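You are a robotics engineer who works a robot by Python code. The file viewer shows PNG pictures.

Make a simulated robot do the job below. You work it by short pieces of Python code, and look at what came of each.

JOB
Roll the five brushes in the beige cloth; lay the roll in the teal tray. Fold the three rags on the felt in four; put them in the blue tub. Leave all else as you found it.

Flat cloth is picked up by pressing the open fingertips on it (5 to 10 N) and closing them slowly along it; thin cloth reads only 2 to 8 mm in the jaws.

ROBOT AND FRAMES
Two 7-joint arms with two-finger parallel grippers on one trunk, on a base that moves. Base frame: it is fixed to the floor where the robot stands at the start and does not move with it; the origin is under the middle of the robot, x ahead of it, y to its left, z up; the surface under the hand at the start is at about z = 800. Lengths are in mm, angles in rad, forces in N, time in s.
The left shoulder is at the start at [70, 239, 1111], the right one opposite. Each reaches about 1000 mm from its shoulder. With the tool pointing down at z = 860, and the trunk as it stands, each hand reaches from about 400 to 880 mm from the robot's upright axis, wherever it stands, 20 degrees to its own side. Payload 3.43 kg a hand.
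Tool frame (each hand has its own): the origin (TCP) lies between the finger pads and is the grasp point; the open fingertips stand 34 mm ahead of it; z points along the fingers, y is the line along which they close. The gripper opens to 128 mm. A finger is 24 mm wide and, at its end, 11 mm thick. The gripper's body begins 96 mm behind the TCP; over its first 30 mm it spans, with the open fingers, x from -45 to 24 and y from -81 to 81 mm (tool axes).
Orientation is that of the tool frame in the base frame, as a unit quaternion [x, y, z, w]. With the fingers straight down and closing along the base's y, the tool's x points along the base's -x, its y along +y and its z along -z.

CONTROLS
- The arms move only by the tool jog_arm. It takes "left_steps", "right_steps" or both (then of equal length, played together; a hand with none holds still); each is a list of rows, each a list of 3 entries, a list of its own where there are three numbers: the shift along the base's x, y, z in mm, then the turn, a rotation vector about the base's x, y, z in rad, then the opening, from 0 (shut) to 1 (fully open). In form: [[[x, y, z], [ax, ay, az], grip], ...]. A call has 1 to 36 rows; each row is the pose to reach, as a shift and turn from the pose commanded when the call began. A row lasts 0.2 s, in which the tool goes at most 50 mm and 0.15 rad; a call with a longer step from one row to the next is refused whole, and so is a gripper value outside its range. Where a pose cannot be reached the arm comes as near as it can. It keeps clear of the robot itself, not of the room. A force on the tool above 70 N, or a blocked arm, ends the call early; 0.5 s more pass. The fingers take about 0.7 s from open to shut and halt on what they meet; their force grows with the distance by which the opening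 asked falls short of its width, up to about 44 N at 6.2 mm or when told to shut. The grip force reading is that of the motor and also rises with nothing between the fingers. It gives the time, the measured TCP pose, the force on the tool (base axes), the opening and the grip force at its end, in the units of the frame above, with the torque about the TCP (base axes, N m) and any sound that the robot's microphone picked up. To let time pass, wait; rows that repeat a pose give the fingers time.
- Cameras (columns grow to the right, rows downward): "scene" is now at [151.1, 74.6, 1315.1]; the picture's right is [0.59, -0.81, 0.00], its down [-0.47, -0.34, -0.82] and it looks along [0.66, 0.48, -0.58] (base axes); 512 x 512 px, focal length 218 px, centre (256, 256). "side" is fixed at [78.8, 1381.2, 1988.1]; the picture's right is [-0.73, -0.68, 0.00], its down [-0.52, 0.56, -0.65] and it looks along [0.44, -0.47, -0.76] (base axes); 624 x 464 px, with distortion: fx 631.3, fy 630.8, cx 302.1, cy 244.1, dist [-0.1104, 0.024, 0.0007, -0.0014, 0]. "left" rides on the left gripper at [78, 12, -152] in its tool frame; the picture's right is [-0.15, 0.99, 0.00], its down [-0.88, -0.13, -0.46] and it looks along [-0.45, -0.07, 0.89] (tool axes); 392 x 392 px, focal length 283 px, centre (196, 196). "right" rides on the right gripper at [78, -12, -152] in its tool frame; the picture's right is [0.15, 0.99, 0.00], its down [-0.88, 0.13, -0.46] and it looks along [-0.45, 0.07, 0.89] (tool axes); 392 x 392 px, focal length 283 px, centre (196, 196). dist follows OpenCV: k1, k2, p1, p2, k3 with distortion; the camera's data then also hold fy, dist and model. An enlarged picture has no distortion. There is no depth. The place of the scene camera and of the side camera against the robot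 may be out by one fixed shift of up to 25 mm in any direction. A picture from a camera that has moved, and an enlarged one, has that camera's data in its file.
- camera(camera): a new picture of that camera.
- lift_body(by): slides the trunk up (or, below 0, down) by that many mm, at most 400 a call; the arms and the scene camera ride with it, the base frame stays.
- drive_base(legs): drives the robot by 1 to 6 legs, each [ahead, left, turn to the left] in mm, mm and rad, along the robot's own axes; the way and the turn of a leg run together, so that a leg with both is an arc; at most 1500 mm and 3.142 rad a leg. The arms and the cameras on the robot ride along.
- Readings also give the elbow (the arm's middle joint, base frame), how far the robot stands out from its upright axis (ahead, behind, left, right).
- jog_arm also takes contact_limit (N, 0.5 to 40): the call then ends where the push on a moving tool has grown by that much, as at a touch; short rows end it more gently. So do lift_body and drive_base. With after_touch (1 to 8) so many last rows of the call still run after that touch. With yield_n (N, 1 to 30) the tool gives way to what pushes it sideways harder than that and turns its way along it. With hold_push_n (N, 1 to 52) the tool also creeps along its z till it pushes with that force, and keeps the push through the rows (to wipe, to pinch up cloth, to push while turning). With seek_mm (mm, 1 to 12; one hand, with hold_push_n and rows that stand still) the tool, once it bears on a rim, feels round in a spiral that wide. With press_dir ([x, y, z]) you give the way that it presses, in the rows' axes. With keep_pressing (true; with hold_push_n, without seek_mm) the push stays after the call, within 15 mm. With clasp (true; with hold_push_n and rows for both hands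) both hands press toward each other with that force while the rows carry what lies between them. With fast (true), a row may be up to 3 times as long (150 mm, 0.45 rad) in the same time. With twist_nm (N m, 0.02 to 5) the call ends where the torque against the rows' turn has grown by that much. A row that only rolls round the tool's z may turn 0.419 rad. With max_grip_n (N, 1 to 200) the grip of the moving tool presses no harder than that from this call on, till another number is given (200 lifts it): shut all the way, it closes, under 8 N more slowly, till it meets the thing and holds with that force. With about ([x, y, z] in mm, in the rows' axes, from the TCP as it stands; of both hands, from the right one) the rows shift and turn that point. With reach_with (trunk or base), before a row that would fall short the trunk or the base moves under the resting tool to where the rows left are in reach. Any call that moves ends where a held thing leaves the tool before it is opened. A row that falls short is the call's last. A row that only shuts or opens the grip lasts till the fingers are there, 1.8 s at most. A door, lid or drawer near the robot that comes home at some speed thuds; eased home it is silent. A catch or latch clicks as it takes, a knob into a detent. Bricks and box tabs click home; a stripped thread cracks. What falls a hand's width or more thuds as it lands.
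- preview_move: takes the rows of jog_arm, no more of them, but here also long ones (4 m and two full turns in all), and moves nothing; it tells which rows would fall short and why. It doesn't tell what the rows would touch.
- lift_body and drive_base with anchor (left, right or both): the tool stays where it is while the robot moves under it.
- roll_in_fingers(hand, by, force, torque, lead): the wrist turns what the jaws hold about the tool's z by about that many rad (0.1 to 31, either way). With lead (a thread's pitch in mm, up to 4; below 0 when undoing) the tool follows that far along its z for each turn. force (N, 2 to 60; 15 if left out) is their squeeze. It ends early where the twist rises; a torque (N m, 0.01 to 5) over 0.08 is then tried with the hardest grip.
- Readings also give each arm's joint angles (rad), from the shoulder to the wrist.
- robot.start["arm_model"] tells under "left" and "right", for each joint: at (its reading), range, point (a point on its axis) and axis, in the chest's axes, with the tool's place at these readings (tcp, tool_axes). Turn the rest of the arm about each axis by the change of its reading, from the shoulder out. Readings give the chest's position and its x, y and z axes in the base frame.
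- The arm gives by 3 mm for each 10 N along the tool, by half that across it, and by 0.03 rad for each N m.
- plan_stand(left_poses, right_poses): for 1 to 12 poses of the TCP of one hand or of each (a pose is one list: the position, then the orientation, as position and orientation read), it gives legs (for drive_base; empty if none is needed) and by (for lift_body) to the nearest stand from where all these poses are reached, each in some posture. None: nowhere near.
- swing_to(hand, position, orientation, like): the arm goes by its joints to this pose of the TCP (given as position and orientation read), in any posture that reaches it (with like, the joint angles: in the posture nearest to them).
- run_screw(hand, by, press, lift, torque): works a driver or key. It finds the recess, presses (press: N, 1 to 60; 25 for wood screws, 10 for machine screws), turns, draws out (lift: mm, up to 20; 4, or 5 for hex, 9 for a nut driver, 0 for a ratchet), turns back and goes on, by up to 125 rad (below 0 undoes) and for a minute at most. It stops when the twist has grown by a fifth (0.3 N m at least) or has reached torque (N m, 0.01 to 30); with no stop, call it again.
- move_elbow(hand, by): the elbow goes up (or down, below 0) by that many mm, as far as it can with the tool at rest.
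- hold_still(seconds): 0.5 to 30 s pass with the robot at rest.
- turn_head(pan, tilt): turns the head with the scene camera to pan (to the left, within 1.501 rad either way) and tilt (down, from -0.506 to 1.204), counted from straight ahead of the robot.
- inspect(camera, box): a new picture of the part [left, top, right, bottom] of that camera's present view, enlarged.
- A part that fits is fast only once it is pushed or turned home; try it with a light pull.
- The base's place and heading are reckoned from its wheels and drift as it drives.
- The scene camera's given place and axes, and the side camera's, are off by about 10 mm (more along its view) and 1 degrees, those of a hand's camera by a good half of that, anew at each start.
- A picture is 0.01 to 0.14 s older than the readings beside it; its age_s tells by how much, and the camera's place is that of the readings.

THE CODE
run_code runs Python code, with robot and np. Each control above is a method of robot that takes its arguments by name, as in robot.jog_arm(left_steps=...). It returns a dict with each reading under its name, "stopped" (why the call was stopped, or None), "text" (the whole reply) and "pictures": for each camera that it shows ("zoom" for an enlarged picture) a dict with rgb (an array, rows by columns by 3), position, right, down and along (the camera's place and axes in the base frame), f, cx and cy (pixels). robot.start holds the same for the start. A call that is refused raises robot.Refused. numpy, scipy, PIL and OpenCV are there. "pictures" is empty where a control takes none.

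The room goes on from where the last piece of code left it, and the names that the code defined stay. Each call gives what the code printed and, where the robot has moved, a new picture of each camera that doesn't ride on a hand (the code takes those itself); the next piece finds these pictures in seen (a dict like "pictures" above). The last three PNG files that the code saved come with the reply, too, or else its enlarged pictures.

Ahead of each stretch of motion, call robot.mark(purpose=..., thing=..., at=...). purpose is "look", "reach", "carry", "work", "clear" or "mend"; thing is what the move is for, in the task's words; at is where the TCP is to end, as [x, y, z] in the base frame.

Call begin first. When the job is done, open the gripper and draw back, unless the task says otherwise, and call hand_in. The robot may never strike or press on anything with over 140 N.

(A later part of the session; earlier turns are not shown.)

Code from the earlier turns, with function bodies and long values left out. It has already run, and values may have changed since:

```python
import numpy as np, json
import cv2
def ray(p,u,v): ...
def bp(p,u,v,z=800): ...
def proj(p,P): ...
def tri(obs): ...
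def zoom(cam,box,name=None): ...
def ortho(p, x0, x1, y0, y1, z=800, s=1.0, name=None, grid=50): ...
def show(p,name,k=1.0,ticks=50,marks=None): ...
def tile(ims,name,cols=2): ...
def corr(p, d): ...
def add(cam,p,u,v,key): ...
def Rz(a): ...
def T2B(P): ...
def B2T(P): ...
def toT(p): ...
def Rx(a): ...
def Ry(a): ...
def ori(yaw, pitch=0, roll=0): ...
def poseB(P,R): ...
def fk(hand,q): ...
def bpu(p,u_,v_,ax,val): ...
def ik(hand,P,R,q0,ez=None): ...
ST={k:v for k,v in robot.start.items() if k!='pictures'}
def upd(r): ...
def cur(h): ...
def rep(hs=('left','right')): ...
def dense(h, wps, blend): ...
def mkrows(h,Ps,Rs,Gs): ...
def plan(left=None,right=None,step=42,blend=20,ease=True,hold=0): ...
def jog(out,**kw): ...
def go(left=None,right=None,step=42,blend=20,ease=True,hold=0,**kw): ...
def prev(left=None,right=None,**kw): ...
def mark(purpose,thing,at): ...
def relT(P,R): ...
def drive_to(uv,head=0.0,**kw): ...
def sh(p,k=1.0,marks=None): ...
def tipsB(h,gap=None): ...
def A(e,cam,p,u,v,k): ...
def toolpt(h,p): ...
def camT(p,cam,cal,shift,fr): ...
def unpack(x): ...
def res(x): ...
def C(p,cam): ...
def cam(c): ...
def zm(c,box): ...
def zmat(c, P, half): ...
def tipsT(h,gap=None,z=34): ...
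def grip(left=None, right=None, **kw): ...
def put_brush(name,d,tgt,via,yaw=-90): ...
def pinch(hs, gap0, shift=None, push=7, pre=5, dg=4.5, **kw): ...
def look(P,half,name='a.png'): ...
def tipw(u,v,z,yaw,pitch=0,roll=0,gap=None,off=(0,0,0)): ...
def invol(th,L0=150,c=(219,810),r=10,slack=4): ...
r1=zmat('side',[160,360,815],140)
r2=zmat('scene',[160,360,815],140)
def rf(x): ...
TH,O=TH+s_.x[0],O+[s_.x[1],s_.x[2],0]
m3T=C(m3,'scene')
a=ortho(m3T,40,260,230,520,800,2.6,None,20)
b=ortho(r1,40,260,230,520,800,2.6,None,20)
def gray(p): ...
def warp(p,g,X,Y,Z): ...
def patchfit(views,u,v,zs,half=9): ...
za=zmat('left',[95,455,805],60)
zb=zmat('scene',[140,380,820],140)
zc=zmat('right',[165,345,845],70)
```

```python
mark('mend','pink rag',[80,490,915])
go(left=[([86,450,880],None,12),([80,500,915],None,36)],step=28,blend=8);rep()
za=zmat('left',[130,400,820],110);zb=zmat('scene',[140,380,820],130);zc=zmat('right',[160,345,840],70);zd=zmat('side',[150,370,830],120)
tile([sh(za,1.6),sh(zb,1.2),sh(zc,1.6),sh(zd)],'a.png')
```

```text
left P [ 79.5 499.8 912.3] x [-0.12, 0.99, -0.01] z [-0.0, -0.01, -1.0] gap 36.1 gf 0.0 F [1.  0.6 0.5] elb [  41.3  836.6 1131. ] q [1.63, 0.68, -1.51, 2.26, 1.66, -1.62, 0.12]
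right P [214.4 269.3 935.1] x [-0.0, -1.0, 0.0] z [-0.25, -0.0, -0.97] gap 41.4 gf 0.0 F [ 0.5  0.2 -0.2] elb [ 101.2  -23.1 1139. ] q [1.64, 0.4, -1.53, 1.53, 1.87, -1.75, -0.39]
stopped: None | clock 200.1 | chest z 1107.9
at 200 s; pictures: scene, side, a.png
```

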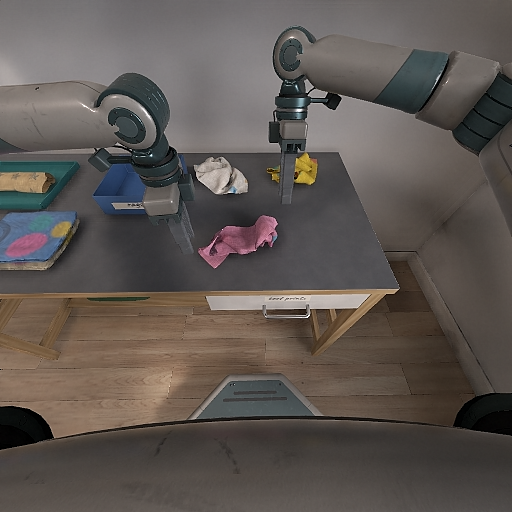

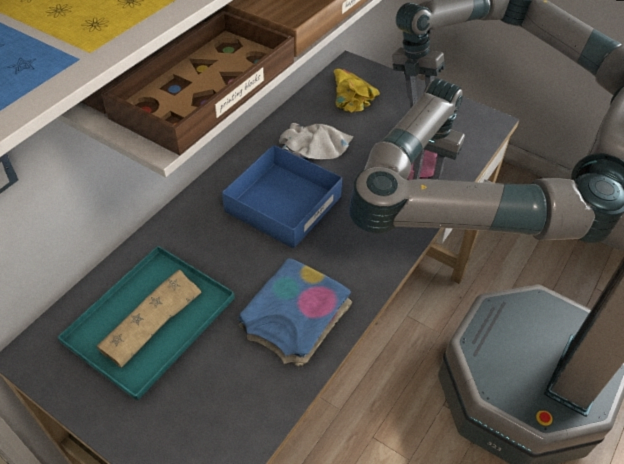

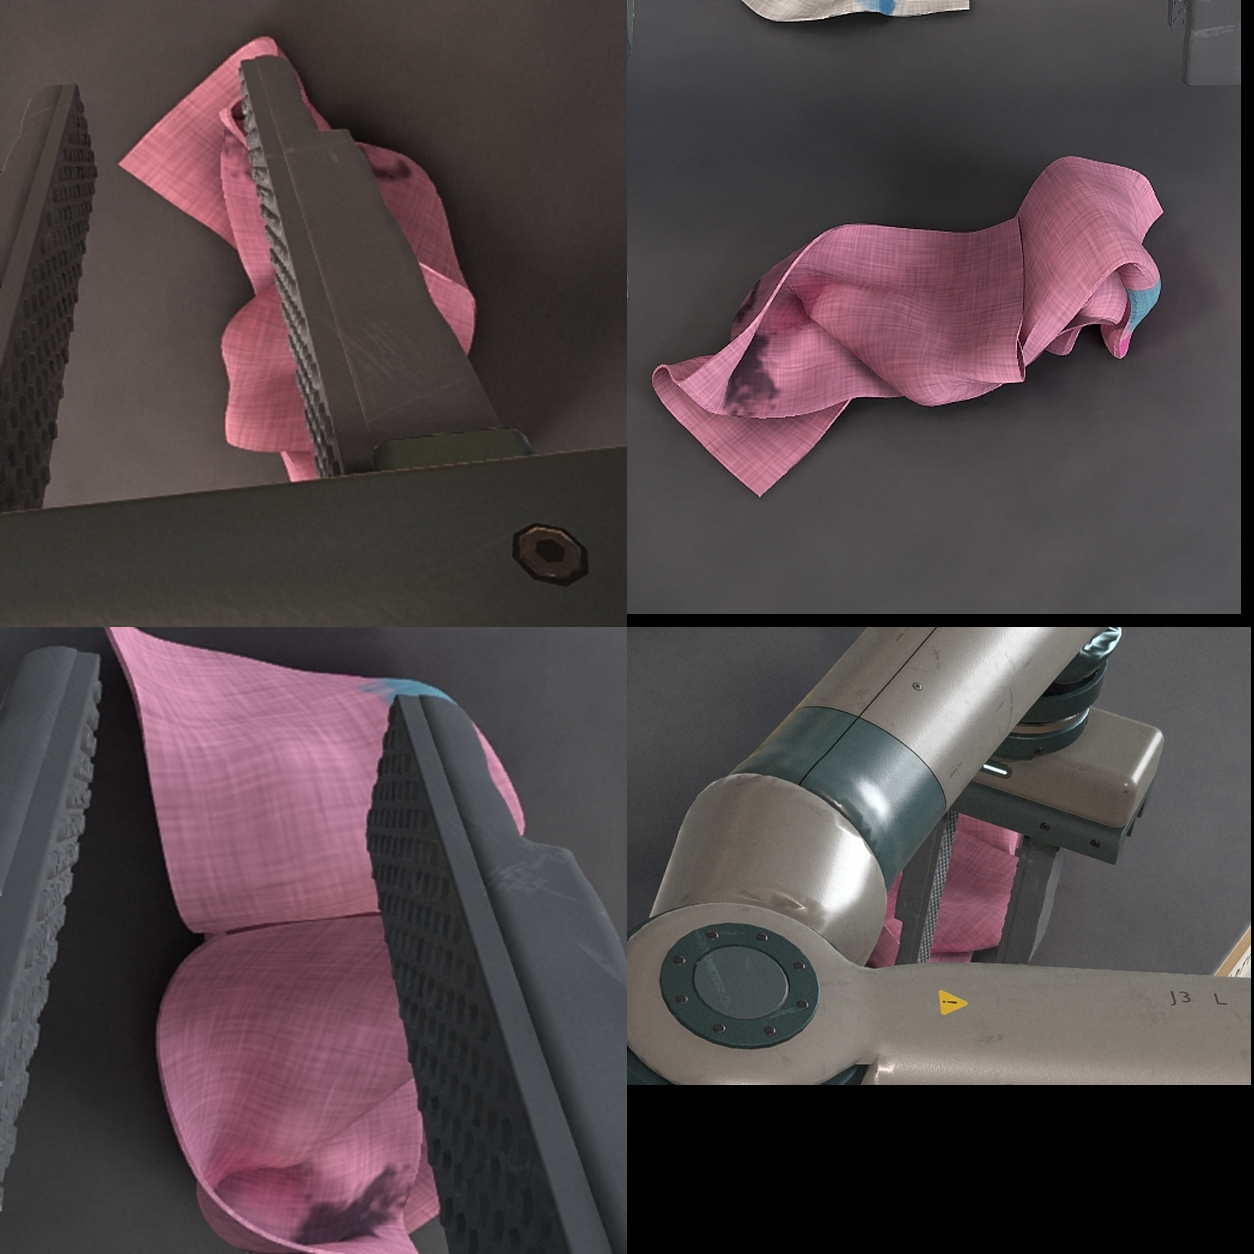

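```python
def curve3d(p1,c1,p2,c2):
    # for each point of c1 find the point on polyline c2 whose ray passes nearest
    c2=np.array(c2,float);d=np.concatenate([np.linspace(a,b,30) for a,b in zip(c2[:-1],c2[1:])]);out=[]
    for q in c1:
        r=[tri([(p1,*q),(p2,*w)]) for w in d];i=int(np.argmin([x[1][0] for x in r]));out.append((r[i][0],r[i][1][0]))
    return out
S=lambda pts,ox,oy,k:[((x-ox)/k,(y-oy)/k) for x,y in pts]
print('B',tri([(zb,(1019-627)/1.2,219/1.2),(zc,215/1.6,(936-627)/1.6)]))
for P,e in curve3d(zb,S([(1000,224),(975,232),(940,231),(900,226),(850,224)],627,0,1.2),zc,S([(215,936),(190,952),(168,985),(157,1020),(160,1065),(175,1120),(205,1185)],0,627,1.6)): print('back edge',P,round(e,1))
for P,e in curve3d(zb,S([(1021,250),(1024,285),(1025,320)],627,0,1.2),zc,S([(215,936),(300,925),(385,916),(480,908)],0,627,1.6)): print('right edge',P,round(e,1))
print('A',tri([(zb,(760-627)/1.2,497/1.2),(za,119/1.6,164/1.6)]))
zc2=zmat('right',[190,300,830],70);show(zc2,'a.png',2)
```

```text
B (array([181. , 345.8, 833.2]), [np.float64(1.2000102393086476), np.float64(1.2000102393085674)])
back edge [182.4 353.  827.7] 0.0
back edge [184.6 364.1 820.6] 0.0
back edge [187.5 379.6 818.4] 0.0
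back edge [184.8 396.7 824.6] 0.1
back edge [175.4 416.9 836. ] 0.1
right edge [161.2 344.2 833.9] 0.1
right edge [142.8 343.3 832.6] 0.0
right edge [125.6 343.2 830.6] 0.1
A (array([ 62.3, 450.1, 797.8]), [np.float64(0.044735229413676324), np.float64(0.04473522941368509)])
at 200 s; pictures: a.png
```

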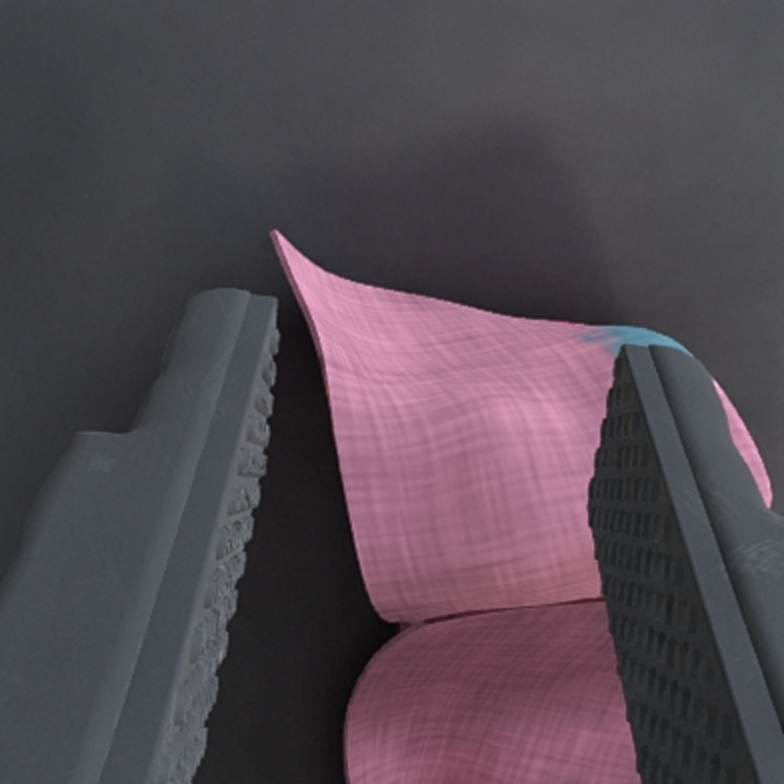

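```python
mark('reach','pink rag',tipw(155,361,824,90,50)[0])
W=[tipw(205,350,872,90,42,gap=34),tipw(192,361,835,90,50),tipw(183,361,824.5,90,50)]
prev(right=W+[tipw(155,361,824,90,50)])
go(right=W,step=30,blend=8);rep(['right'])
za=zmat('left',[170,370,820],90);zb=zmat('scene',[170,350,820],90);zc=zmat('right',[180,361,820],70);zd=zmat('side',[170,360,830],90)
tile([sh(za,1.6),sh(zb,1.2),sh(zc,1.6),sh(zd)],'a.png')
```

```text
7 rows: every row is in reach
right P [209.4 360.9 846. ] x [0.0, -1.0, 0.0] z [-0.77, -0.0, -0.64] gap 34.2 gf 0.0 F [2.  0.1 1.1] elb [ 118.7  171.6 1089. ] q [1.56, -0.07, -2.04, 0.68, 2.5, -1.95, -0.84]
stopped: None | clock 203.2 | chest z 1108.4
at 203 s; pictures: scene, side, a.png
```

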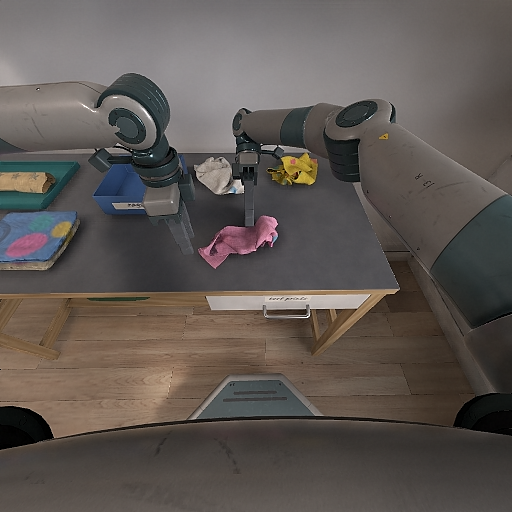

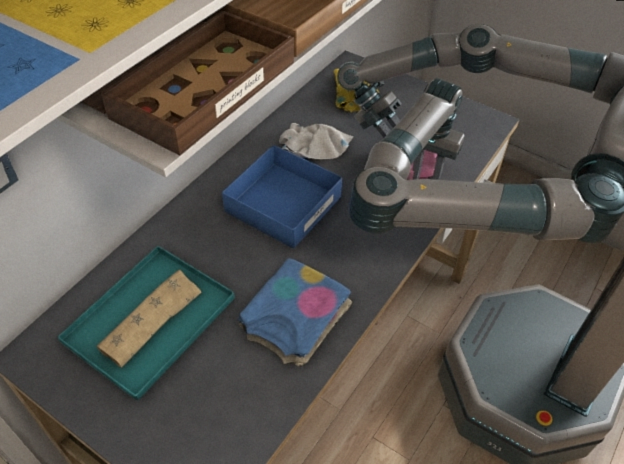

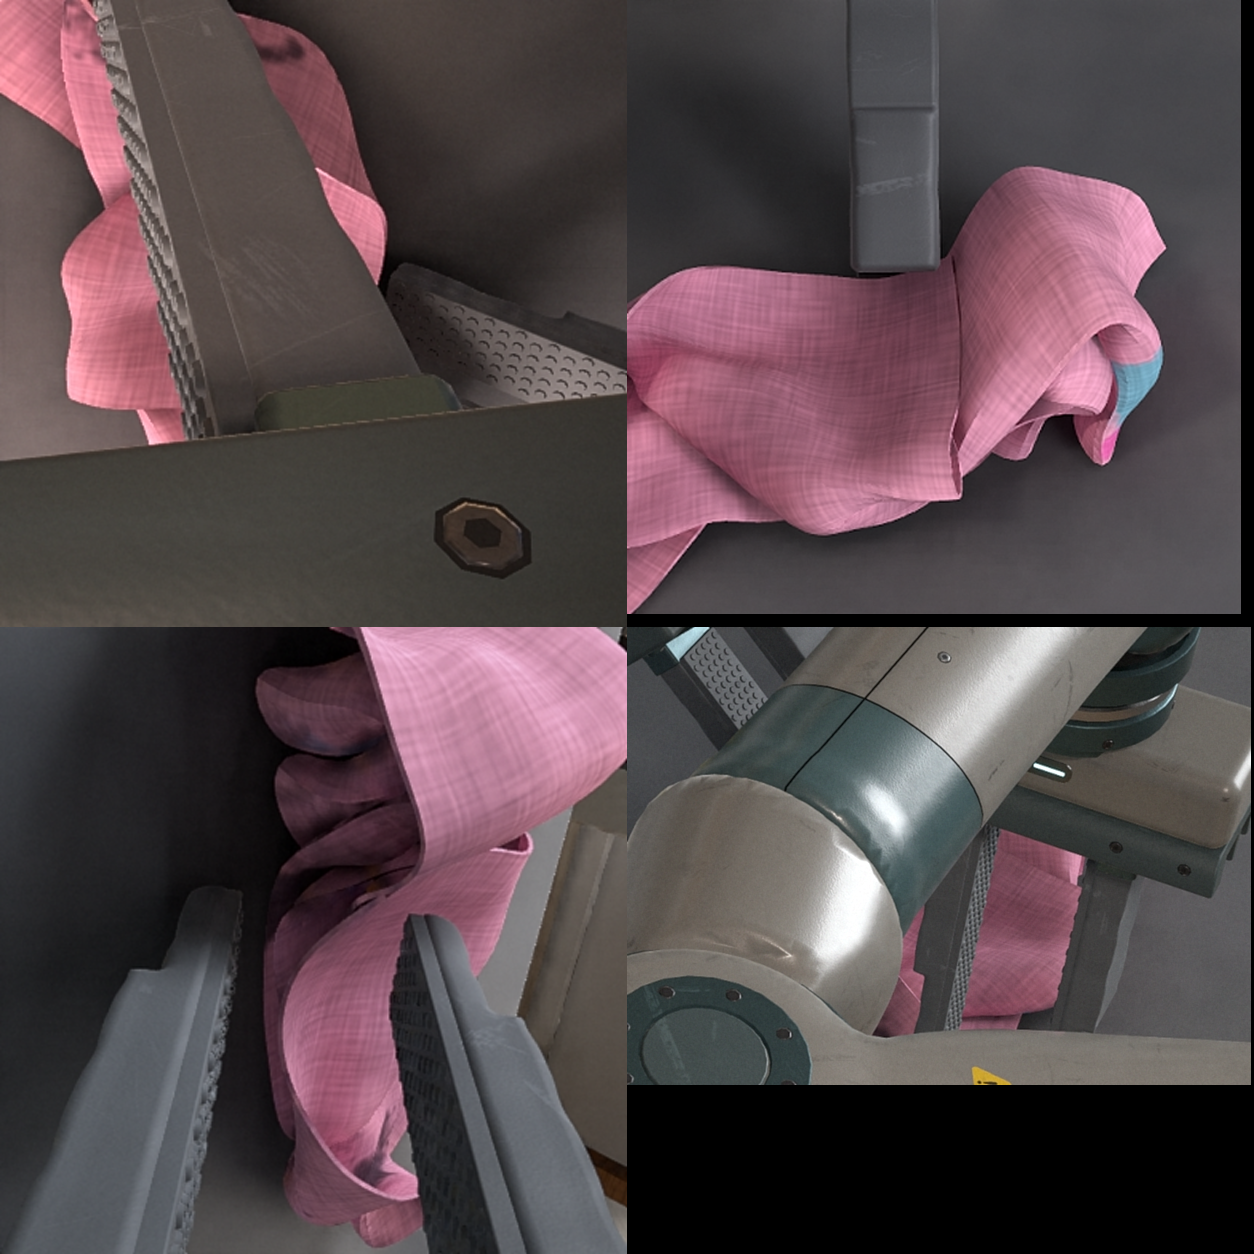

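```python
go(right=[tipw(178,359,828,90,50),tipw(158,359,828,90,50)],step=7,blend=2,ease=False);rep(['right'])
zb=zmat('scene',[170,350,820],70);zc=zmat('right',[175,355,822],45)
tile([sh(zb,1.2),sh(zc,1.6)],'a.png')
```

```text
right P [183.4 358.7 849.4] x [-0.0, -1.0, -0.0] z [-0.77, 0.0, -0.64] gap 34.2 gf 0.1 F [2.3 0.2 1. ] elb [ 123.1  136.4 1103. ] q [1.59, 0.01, -2.0, 0.9, 2.5, -1.85, -0.74]
stopped: None | clock 204.6 | chest z 1108.4
at 205 s; pictures: scene, side, a.png
```

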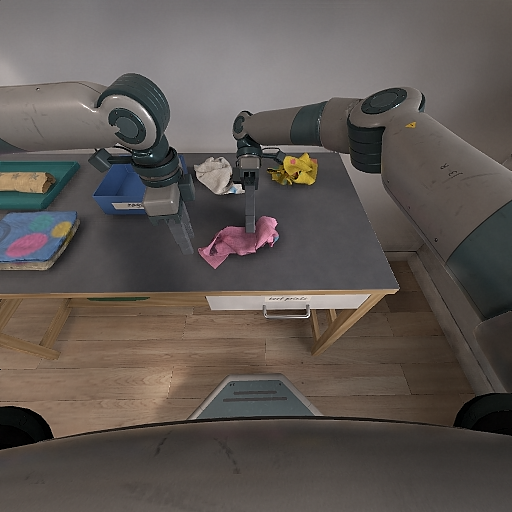

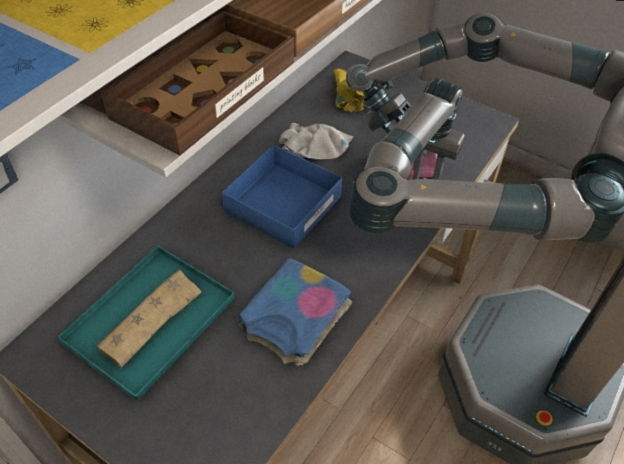

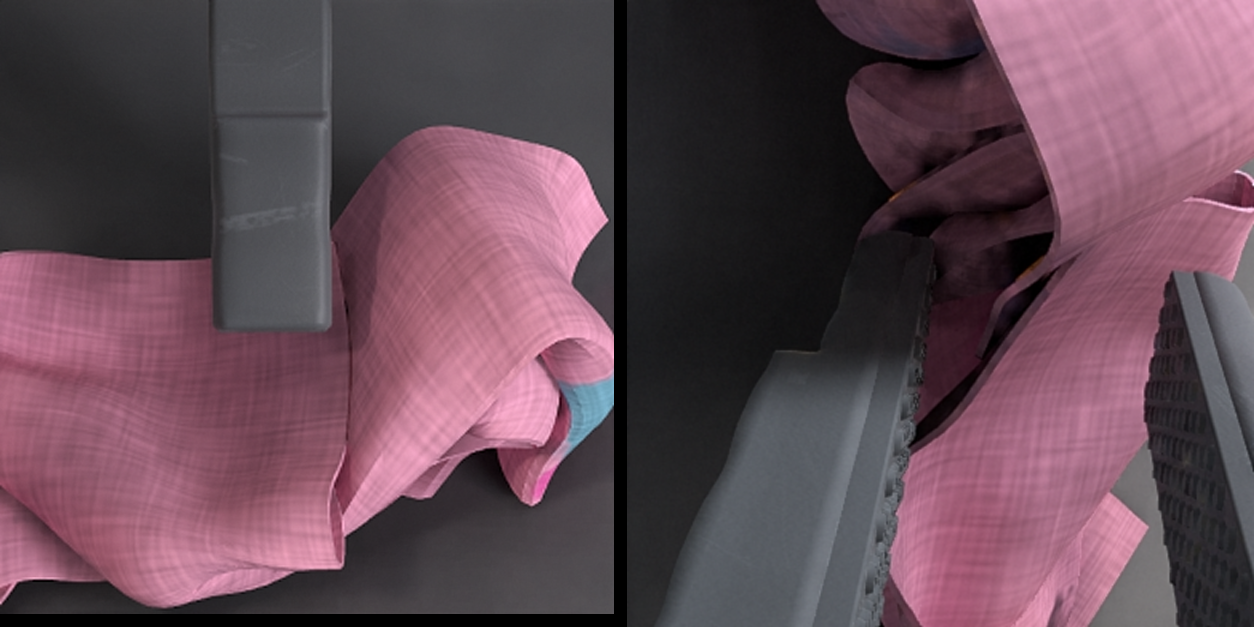

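```python
for nm,(x,y) in dict(under=(985,358),B=(1062,252),flapedge=(975,388),flapedge2=(915,448)).items():
    print(nm,[bpu(zc,(x-627)/1.6,y/1.6,1,v) for v in (346,352,358,364,370)])
print('B',tri([(zb,336/1.2,242/1.2),(zc,(1062-627)/1.6,252/1.6)]))
print(tipsT('right'))
show(zmat('right',[178,352,824],22),'a.png',2);
```

```text
under [array([195.2, 346. , 846.8]), array([185.3, 352. , 838.9]), array([175.4, 358. , 831.1]), array([165.5, 364. , 823.3]), array([155.6, 370. , 815.5])]
B [array([158.4, 346. , 829.3]), array([145.1, 352. , 819.8]), array([131.8, 358. , 810.4]), array([118.5, 364. , 800.9]), array([105.2, 370. , 791.5])]
flapedge [array([202. , 346. , 851.3]), array([192.7, 352. , 843.9]), array([183.5, 358. , 836.5]), array([174.2, 364. , 829.1]), array([165. , 370. , 821.7])]
flapedge2 [array([217.2, 346. , 856.8]), array([209.4, 352. , 849.9]), array([201.5, 358. , 843. ]), array([193.7, 364. , 836.1]), array([185.8, 370. , 829.2])]
B (array([171.9, 342.8, 839. ]), [np.float64(2.681018802657807), np.float64(2.681018802657881)])
[[168.2 346.9 814.5]
 [168.2 370.9 814.6]
 [146.4 346.8 840.8]
 [146.4 370.8 840.9]]
at 205 s; pictures: a.png
```

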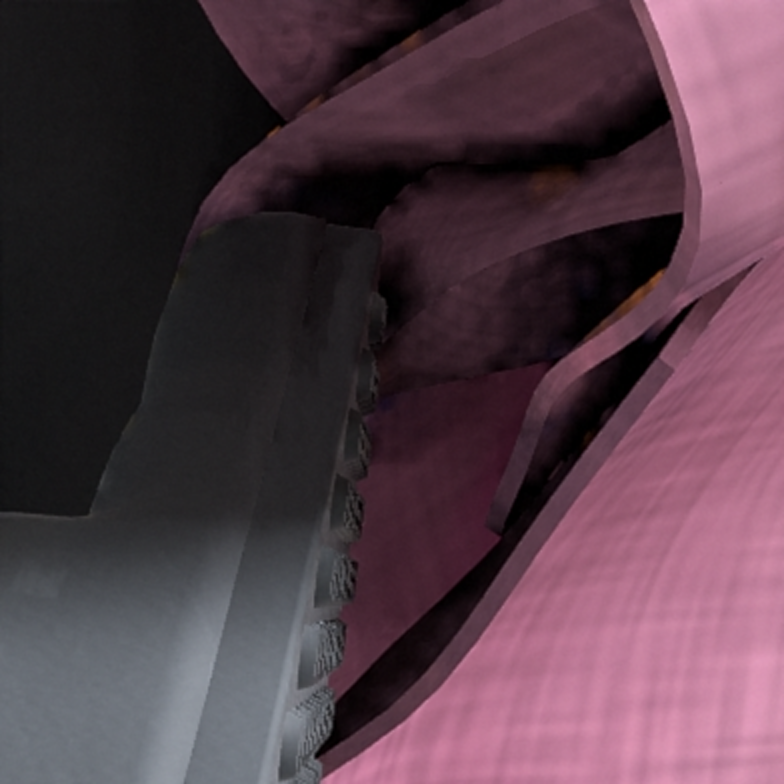

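```python
def close_lower_still(h,gap0,n=4,side=None):
    # close with the lower finger (or finger on tool y 'side') kept still
    P,R=cur(h);y=R[:,1]
    s=side if side is not None else (-1 if y[2]>0 else 1)
    rows=[]
    for i in range(1,n+1):
        g=gap0*(1-i/n);rows.append([[float(x) for x in Rz(TH)@(y*s*(gap0-max(g,2))/2)],[0,0,0],g/128])
    rows+= [rows[-1]]*2
    return jog({h+'_steps':rows})
mark('work','pink rag',cur('right')[0])
go(right=[tipw(160.5,365,830,90,50)],step=10,ease=False)
close_lower_still('right',34);rep(['right'])
zc=zmat('right',[175,360,822],45)
if ST['right_finger_gap']>0.3:
    P,R=cur('right');go(right=[(P+[8,-4,38],ori(90,40))],step=16);rep(['right'])
zb=zmat('scene',[170,370,830],130)
tile([sh(zc,1.6),sh(cam('right'),1.6),sh(zb,1.2),sh(cam('left'),1.6)],'a.png')
```

```text
right P [197.  365.2 840.4] x [0.0, -1.0, 0.0] z [-0.77, -0.0, -0.64] gap 2.7 gf 29.2 F [ 1.3 -0.4  1.5] elb [ 120.9  160.1 1089. ] q [1.56, -0.04, -2.0, 0.78, 2.48, -1.9, -0.78]
stopped: None | clock 206.5 | chest z 1108.4
right P [204.9 360.7 877.9] x [0.0, -1.0, 0.0] z [-0.64, -0.0, -0.77] gap 2.7 gf 28.6 F [ 1.5  0.5 -0.2] elb [ 122.5  126.4 1147. ] q [1.69, 0.04, -2.0, 0.99, 2.44, -1.74, -0.72]
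stopped: None | clock 208.0 | chest z 1110.2
at 208 s; pictures: scene, side, a.png
```

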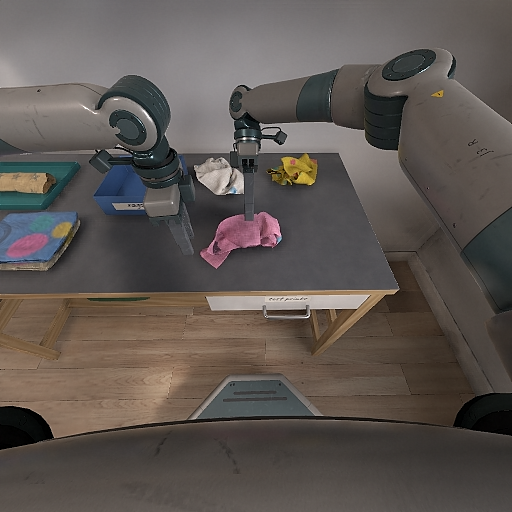

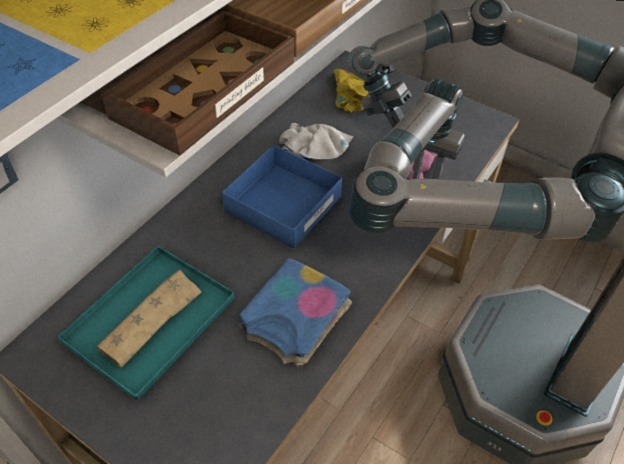

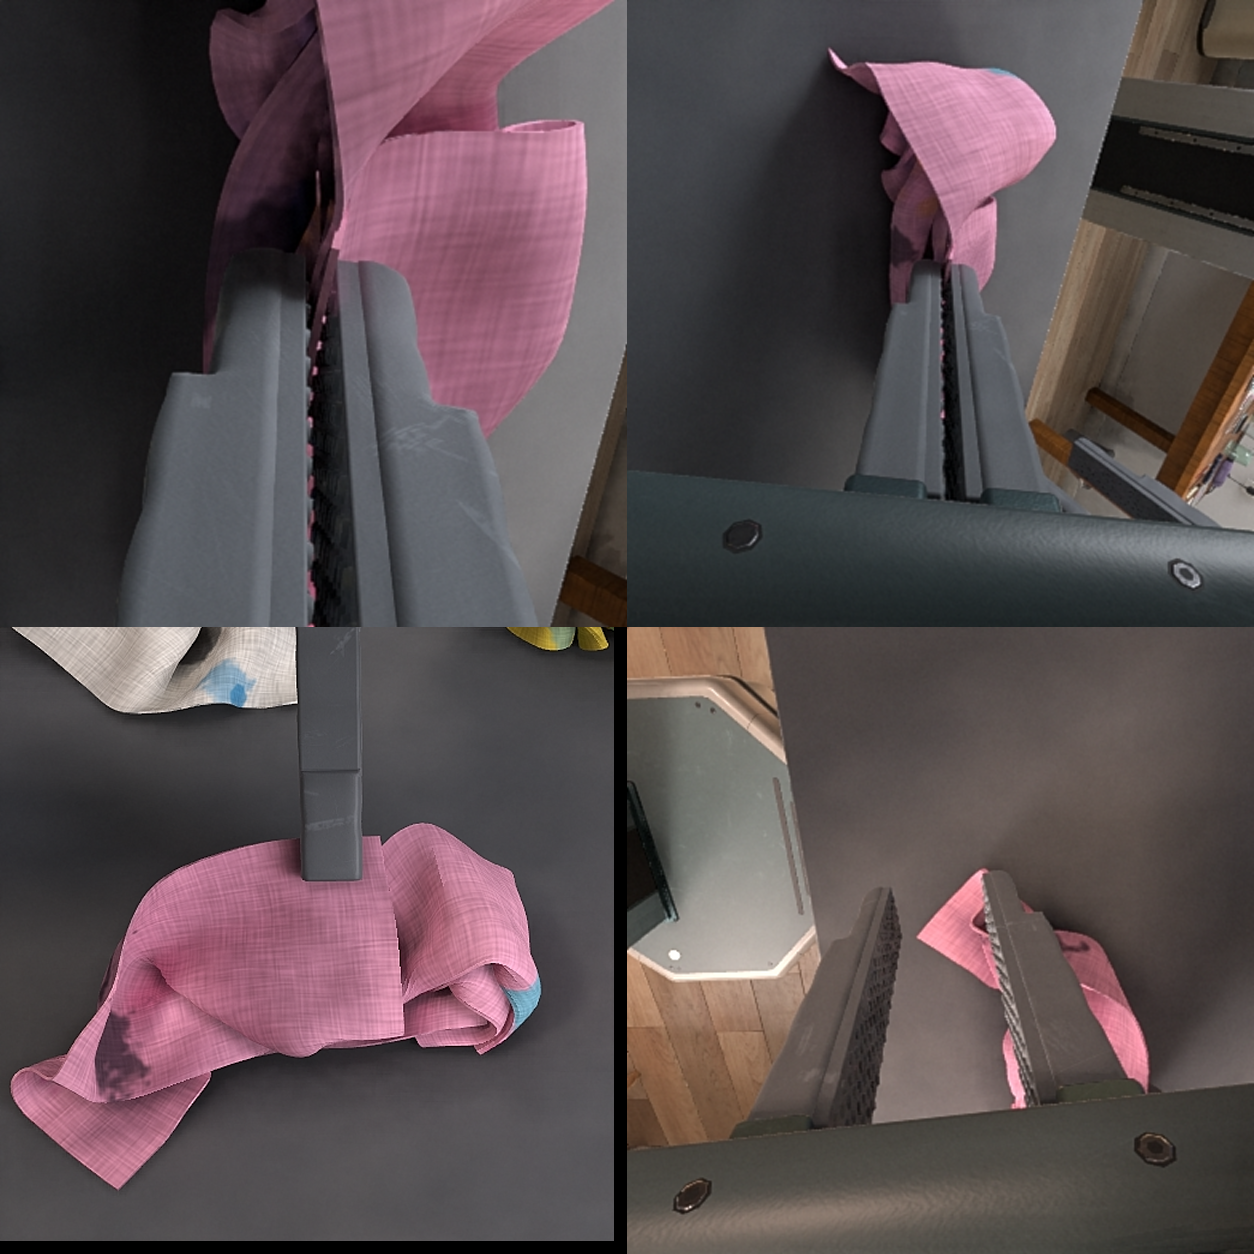

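```python
def tipc(h): P,R=cur(h);return P+34*R[:,2]
t=tipc('right');print(t)
mark('mend','pink rag',tipw(t[0],t[1]+4,t[2],90,56)[0])
go(right=[tipw(t[0]-1,t[1]+4,t[2],90,56)],step=40)
grip(right=[9]);rep(['right'])
tile([sh(zmat('right',[t[0],t[1]-10,t[2]],45),1.6),sh(zmat('scene',[170,360,840],100),1.2)],'a.png')
```

```text
[183.1 360.6 851.8]
right P [209.3 364.6 872.1] x [0.0, -1.0, -0.0] z [-0.8, -0.0, -0.59] gap 9.5 gf 0.1 F [ 1.5 -0.5  0.6] elb [ 114.5  201.7 1115. ] q [1.64, -0.16, -2.37, 0.61, 2.83, -1.99, -0.96]
stopped: None | clock 211.0 | chest z 1108.4
at 211 s; pictures: scene, side, a.png
```

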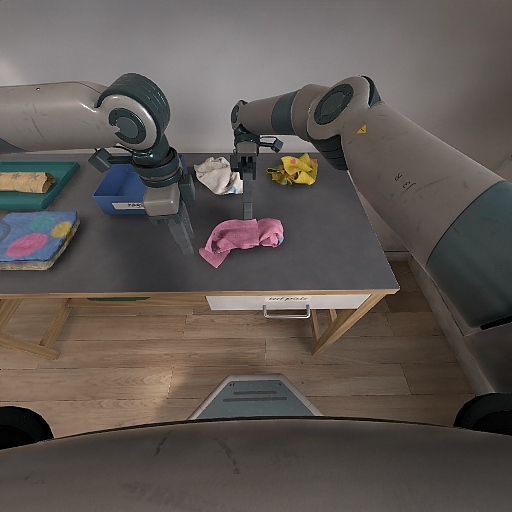

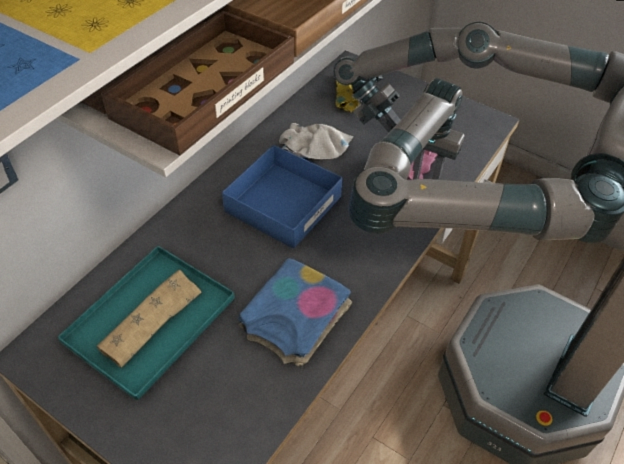

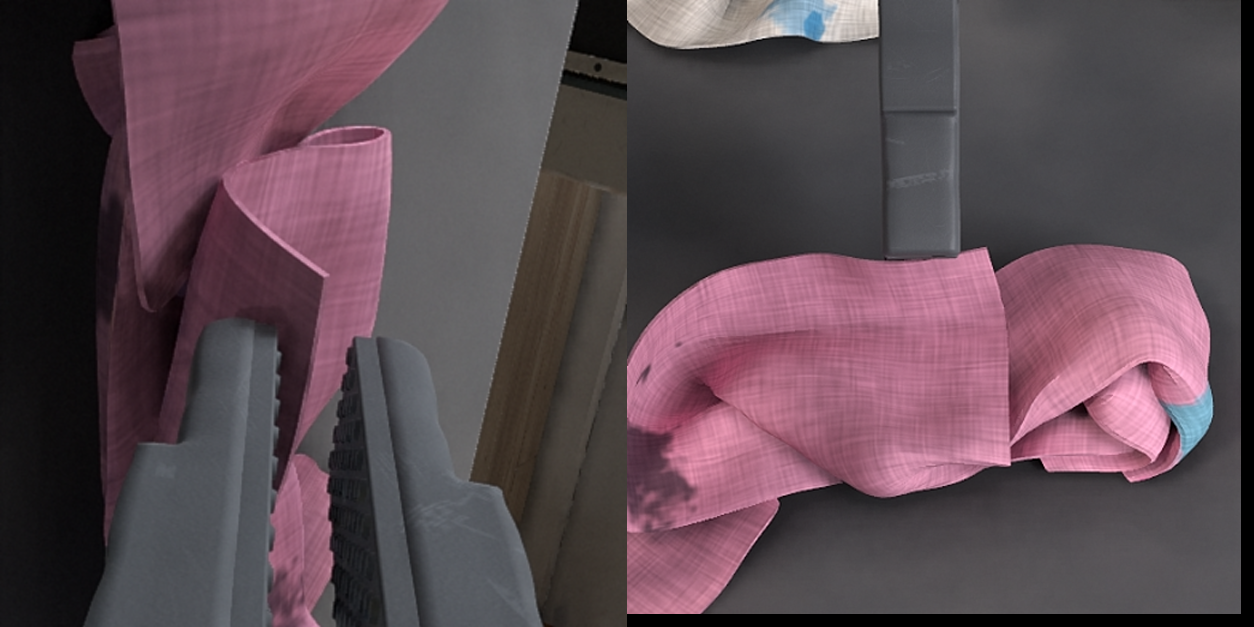

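```python
t=tipc('right');print(t)
go(right=[tipw(t[0]-13,t[1]-2,t[2]-9,90,44,gap=15)],step=16,ease=False);rep(['right'])
z1_=zmat('right',[t[0]-8,t[1]-10,t[2]-4],40);z2_=zmat('scene',[170,360,840],70)
tile([sh(z1_,1.6),sh(z2_,1.2)],'a.png')
```

```text
[182.  364.5 851.9]
right P [192.1 362.6 867. ] x [-0.0, -1.0, -0.0] z [-0.7, 0.01, -0.72] gap 12.5 gf 0.1 F [2.2 0.3 0.8] elb [ 118.3  150.4 1167. ] q [1.76, -0.03, -2.26, 0.98, 2.7, -1.69, -0.84]
stopped: None | clock 212.8 | chest z 1107.6
at 213 s; pictures: scene, side, a.png
```

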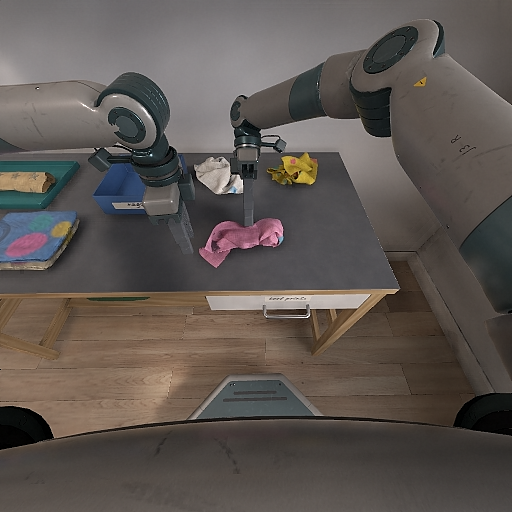

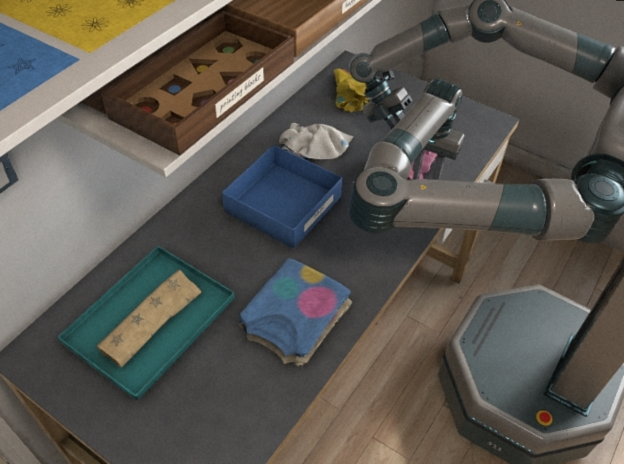

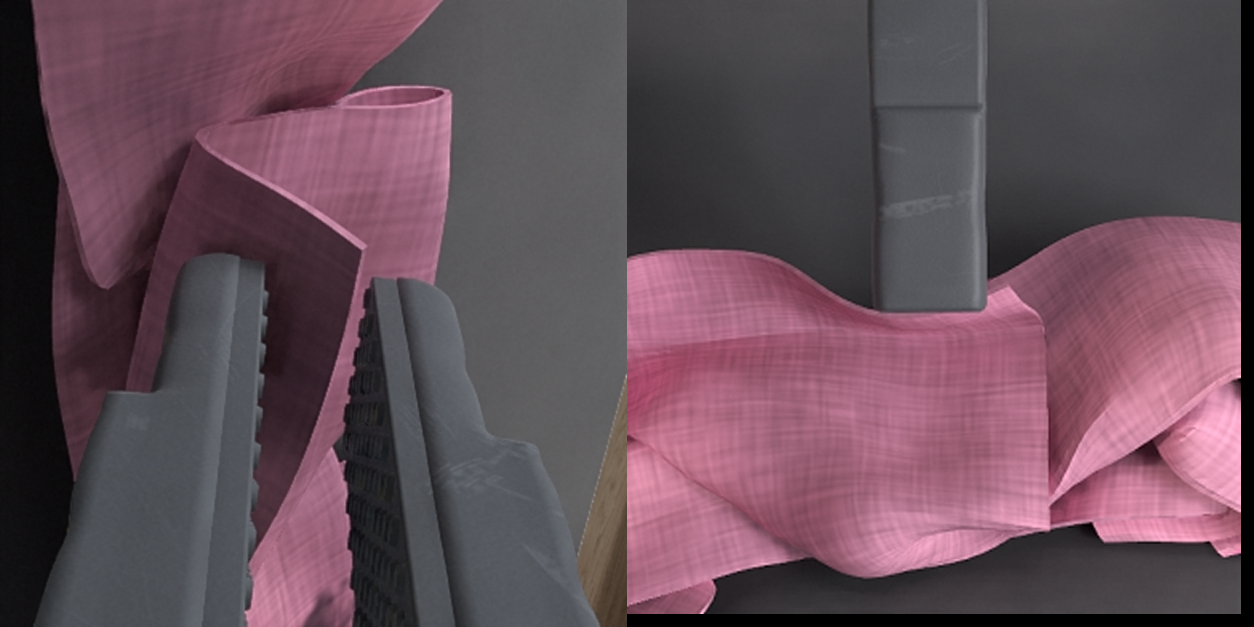

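```python
print('B',tri([(z1_,364/1.6,248/1.6),(z2_,(1008-627)/1.2,287/1.2)]))
for P,e in curve3d(z1_,S([(300,205),(240,165),(200,133),(260,118),(335,103)],0,0,1.6),z2_,S([(1008,287),(1022,308),(1042,322),(1046,350),(1048,430),(1049,530)],627,0,1.2)): print('side edge',P,round(e,1))
for P,e in curve3d(z2_,S([(990,305),(930,313),(870,310),(830,292),(790,262)],627,0,1.2),z1_,S([(364,248),(350,320),(325,400),(295,480),(255,550),(240,620)],0,0,1.6)): print('top edge',P,round(e,1))
print(tipsT('right'))
```

```text
B (array([168. , 345.8, 848.9]), [np.float64(0.15337596463517597), np.float64(0.15337596463515538)])
side edge [171.2 342.9 839.8] 0.0
side edge [175.1 339.6 832. ] 0.0
side edge [176.5 337.2 825.3] 0.0
side edge [164.3 336.7 823.7] 0.0
side edge [147.3 336.7 821.4] 0.0
top edge [165.  349.8 846.3] 0.0
top edge [164.3 363.3 844.6] 0.0
top edge [166.4 376.9 843.6] 0.0
top edge [171.4 386.  844.3] 0.0
top edge [178.4 395.2 847. ] 0.1
[[172.9 350.8 838.2]
 [173.  374.8 838.3]
 [163.9 350.8 846.9]
 [164.  374.8 847. ]]
at 213 s; pictures: none, as the robot has not moved
```

```python
def low_pivot(p,v,pitch,gap):
    a=np.radians(pitch);e=np.array([-np.cos(a),np.sin(a)]);c=np.array(p)+e*gap/2
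    return tipw(c[0],v,c[1],90,pitch,gap=gap)
mark('mend','pink rag',tipw(171,360,830,90,-5)[0])
go(right=[low_pivot((174,839),362,42,26),low_pivot((175,839),361,20,26),low_pivot((176,838),360,0,26),low_pivot((180,831),360,-5,26)],step=40,blend=3,ease=False);rep(['right'])
z1_=zmat('right',[170,352,838],40);z2_=zmat('scene',[170,360,840],70)
tile([sh(z1_,1.6),sh(z2_,1.2)],'a.png')
```

```text
right P [165.  359.6 864.2] x [0.0, -1.0, 0.01] z [0.09, -0.01, -1.0] gap 25.5 gf 0.1 F [-0.2  0.1 -0.2] elb [  79.1   89.9 1297. ] q [2.07, 0.11, -2.22, 1.88, 1.86, -0.91, -0.04]
stopped: None | clock 215.9 | chest z 1107.6
at 216 s; pictures: scene, side, a.png
```

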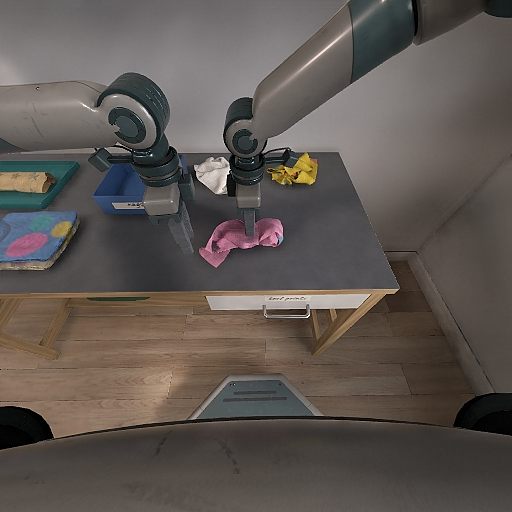

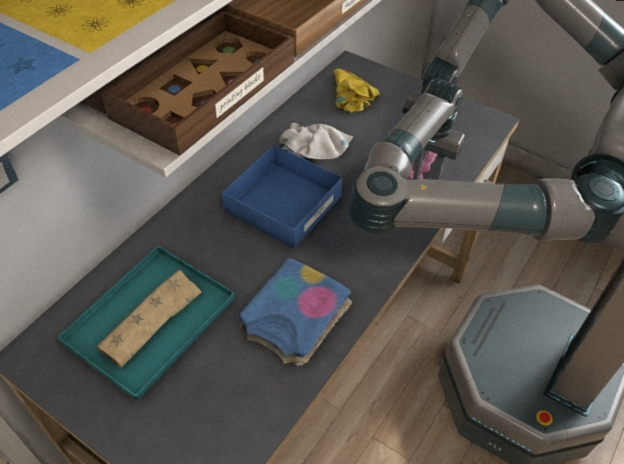

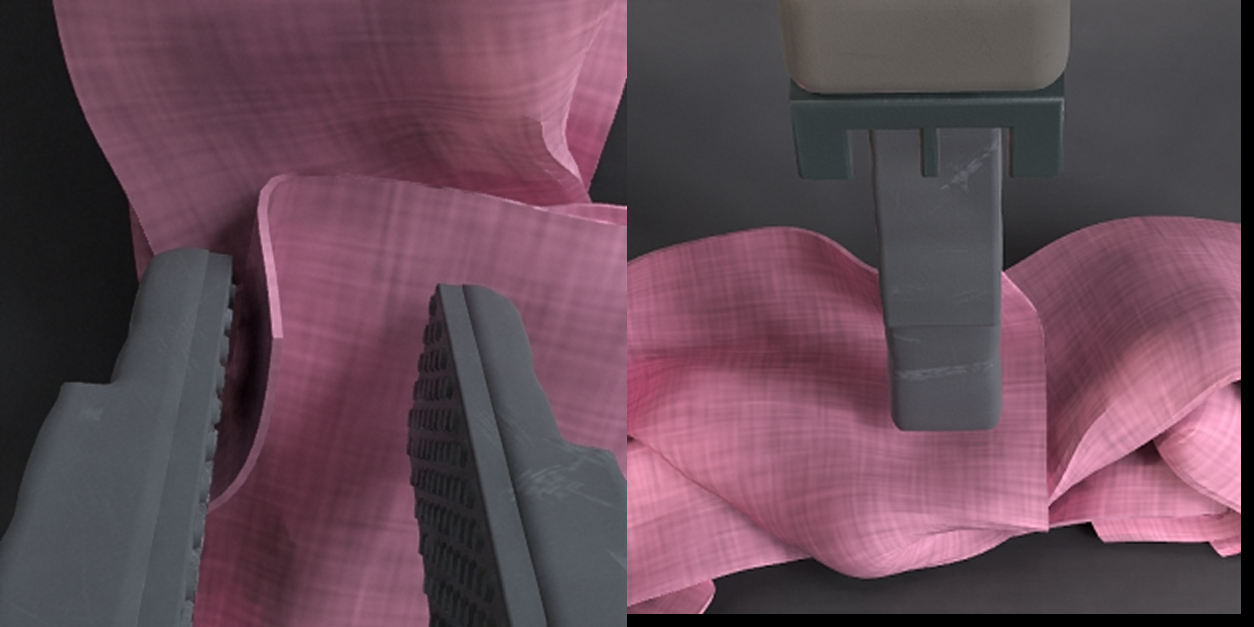

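```python
P,R=cur('right')
jog({'right_steps':[[[float(x) for x in Rz(TH)@np.array([7.5*i/3,0,0])],[0,0,0],(25.5*(1-i/3))/128] for i in(1,2,3,3,3)]});rep(['right'])
if ST['right_finger_gap']>0.3:
    mark('work','pink rag',tipw(175,300,1030,90,-15)[0])
    go(right=[tipw(180,352,900,90,-8),tipw(175,300,1030,90,-15)],step=30,hold=2);rep(['right'])
z1_=zmat('scene',[150,360,910],170);z2_=zmat('side',[150,360,910],170)
tile([sh(z1_,1.2),sh(z2_),sh(cam('left'),1.6),sh(cam('right'),1.6)],'a.png')
```

```text
right P [172.1 359.8 864.4] x [0.0, -1.0, -0.0] z [0.09, 0.0, -1.0] gap 1.9 gf 16.1 F [-0.6 -0.  -0.2] elb [  80.7   87.6 1293. ] q [2.06, 0.12, -2.22, 1.85, 1.86, -0.92, -0.06]
stopped: None | clock 217.0 | chest z 1107.7
right P [ 166.3  299.6 1062.5] x [-0.0, -1.0, 0.0] z [0.26, -0.0, -0.97] gap 1.9 gf 16.7 F [-1.  -0.1 -0.2] elb [ -15.2    1.9 1406. ] q [2.41, 0.32, -2.1, 1.97, 1.99, -1.1, -0.17]
stopped: None | clock 219.4 | chest z 1108.8
at 219 s; pictures: scene, side, a.png
```

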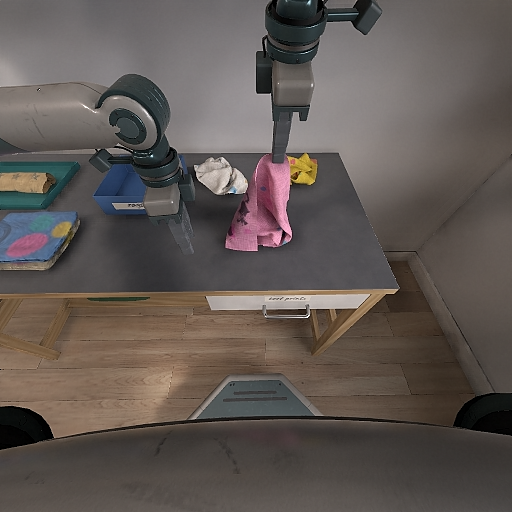

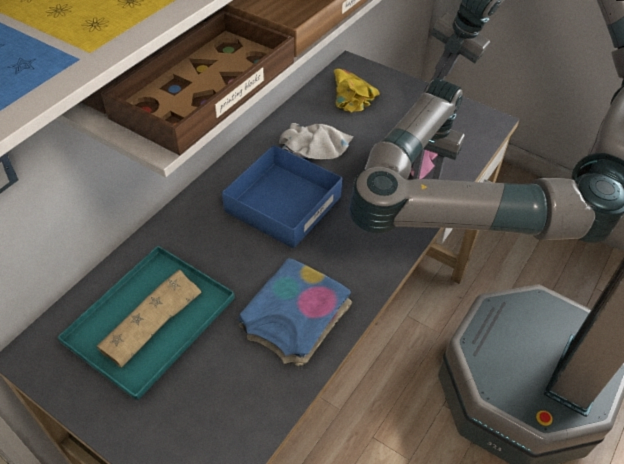

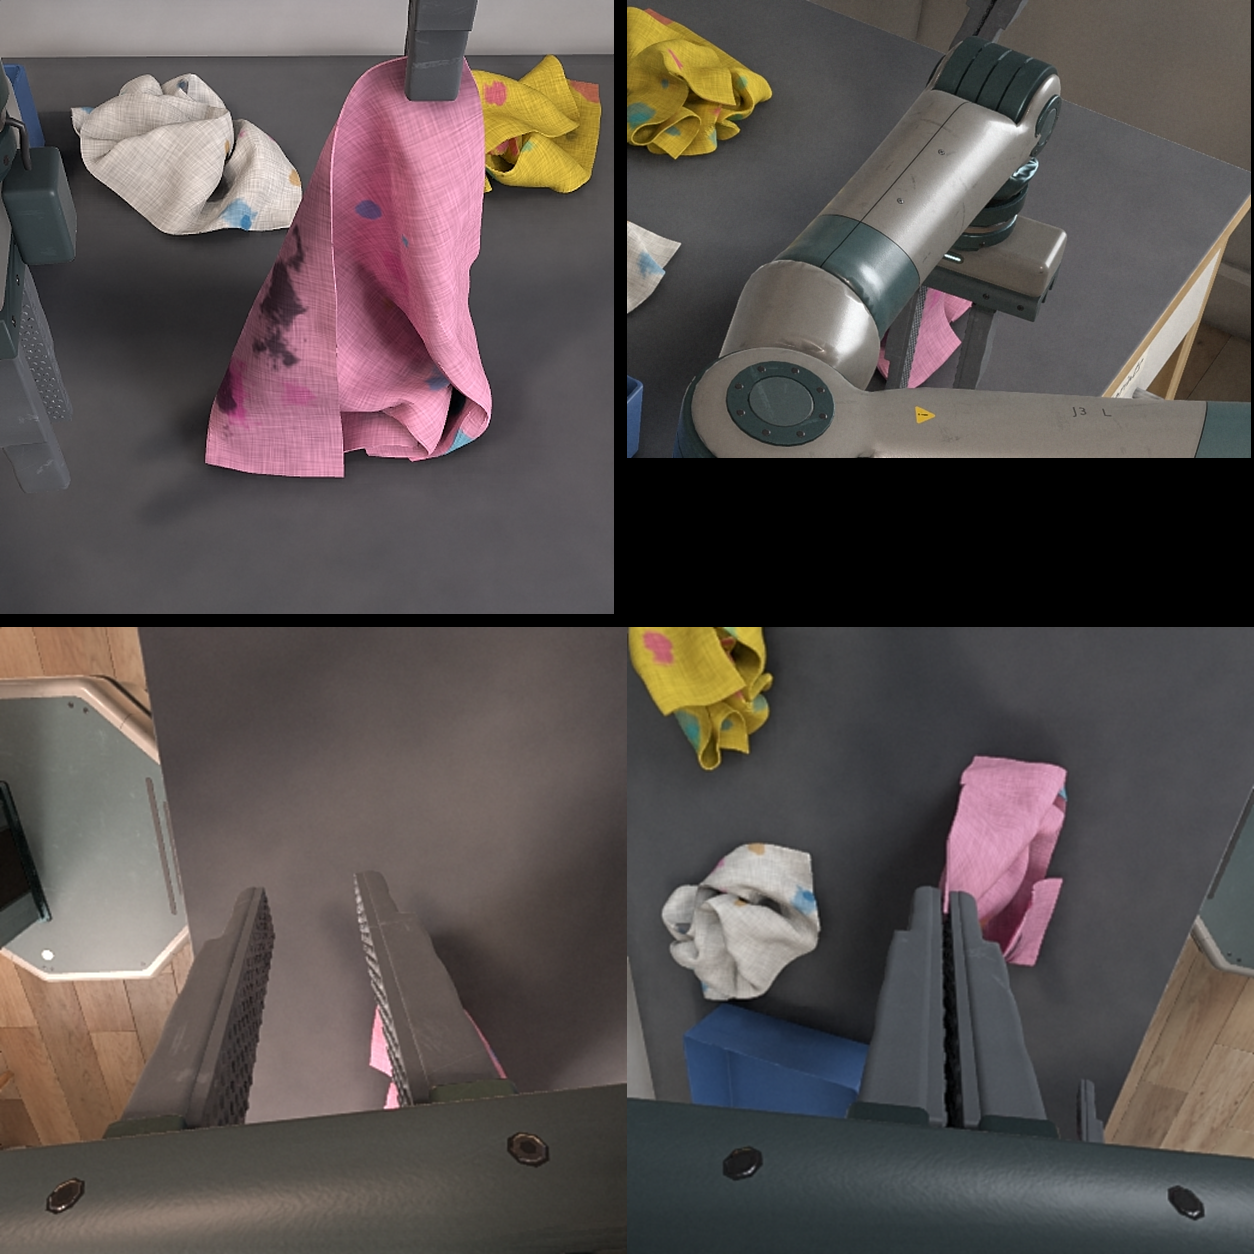

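```python
za=zmat('right',[140,350,830],90);zb=zmat('scene',[140,350,830],90);zc=zmat('left',[130,390,820],60)
tile([sh(za,1.6),sh(zb,1.2),sh(zc,1.6),sh(zmat('side',[140,350,830],70))],'a.png')
pr_=cam('right')
print('A',tri([(z1_,344/1.2,477/1.2),(pr_,(1062-627)/1.6,(879-627)/1.6)]),'fold',tri([(z1_,206/1.2,463/1.2),(pr_,(1036-627)/1.6,(965-627)/1.6)]))
```

```text
A (array([117.2, 340.2, 799.3]), [np.float64(0.560503734046794), np.float64(0.5605037340466318)]) fold (array([120.3, 425.3, 810.4]), [np.float64(0.5041580237317863), np.float64(0.5041580237316102)])
at 221 s; pictures: a.png
```

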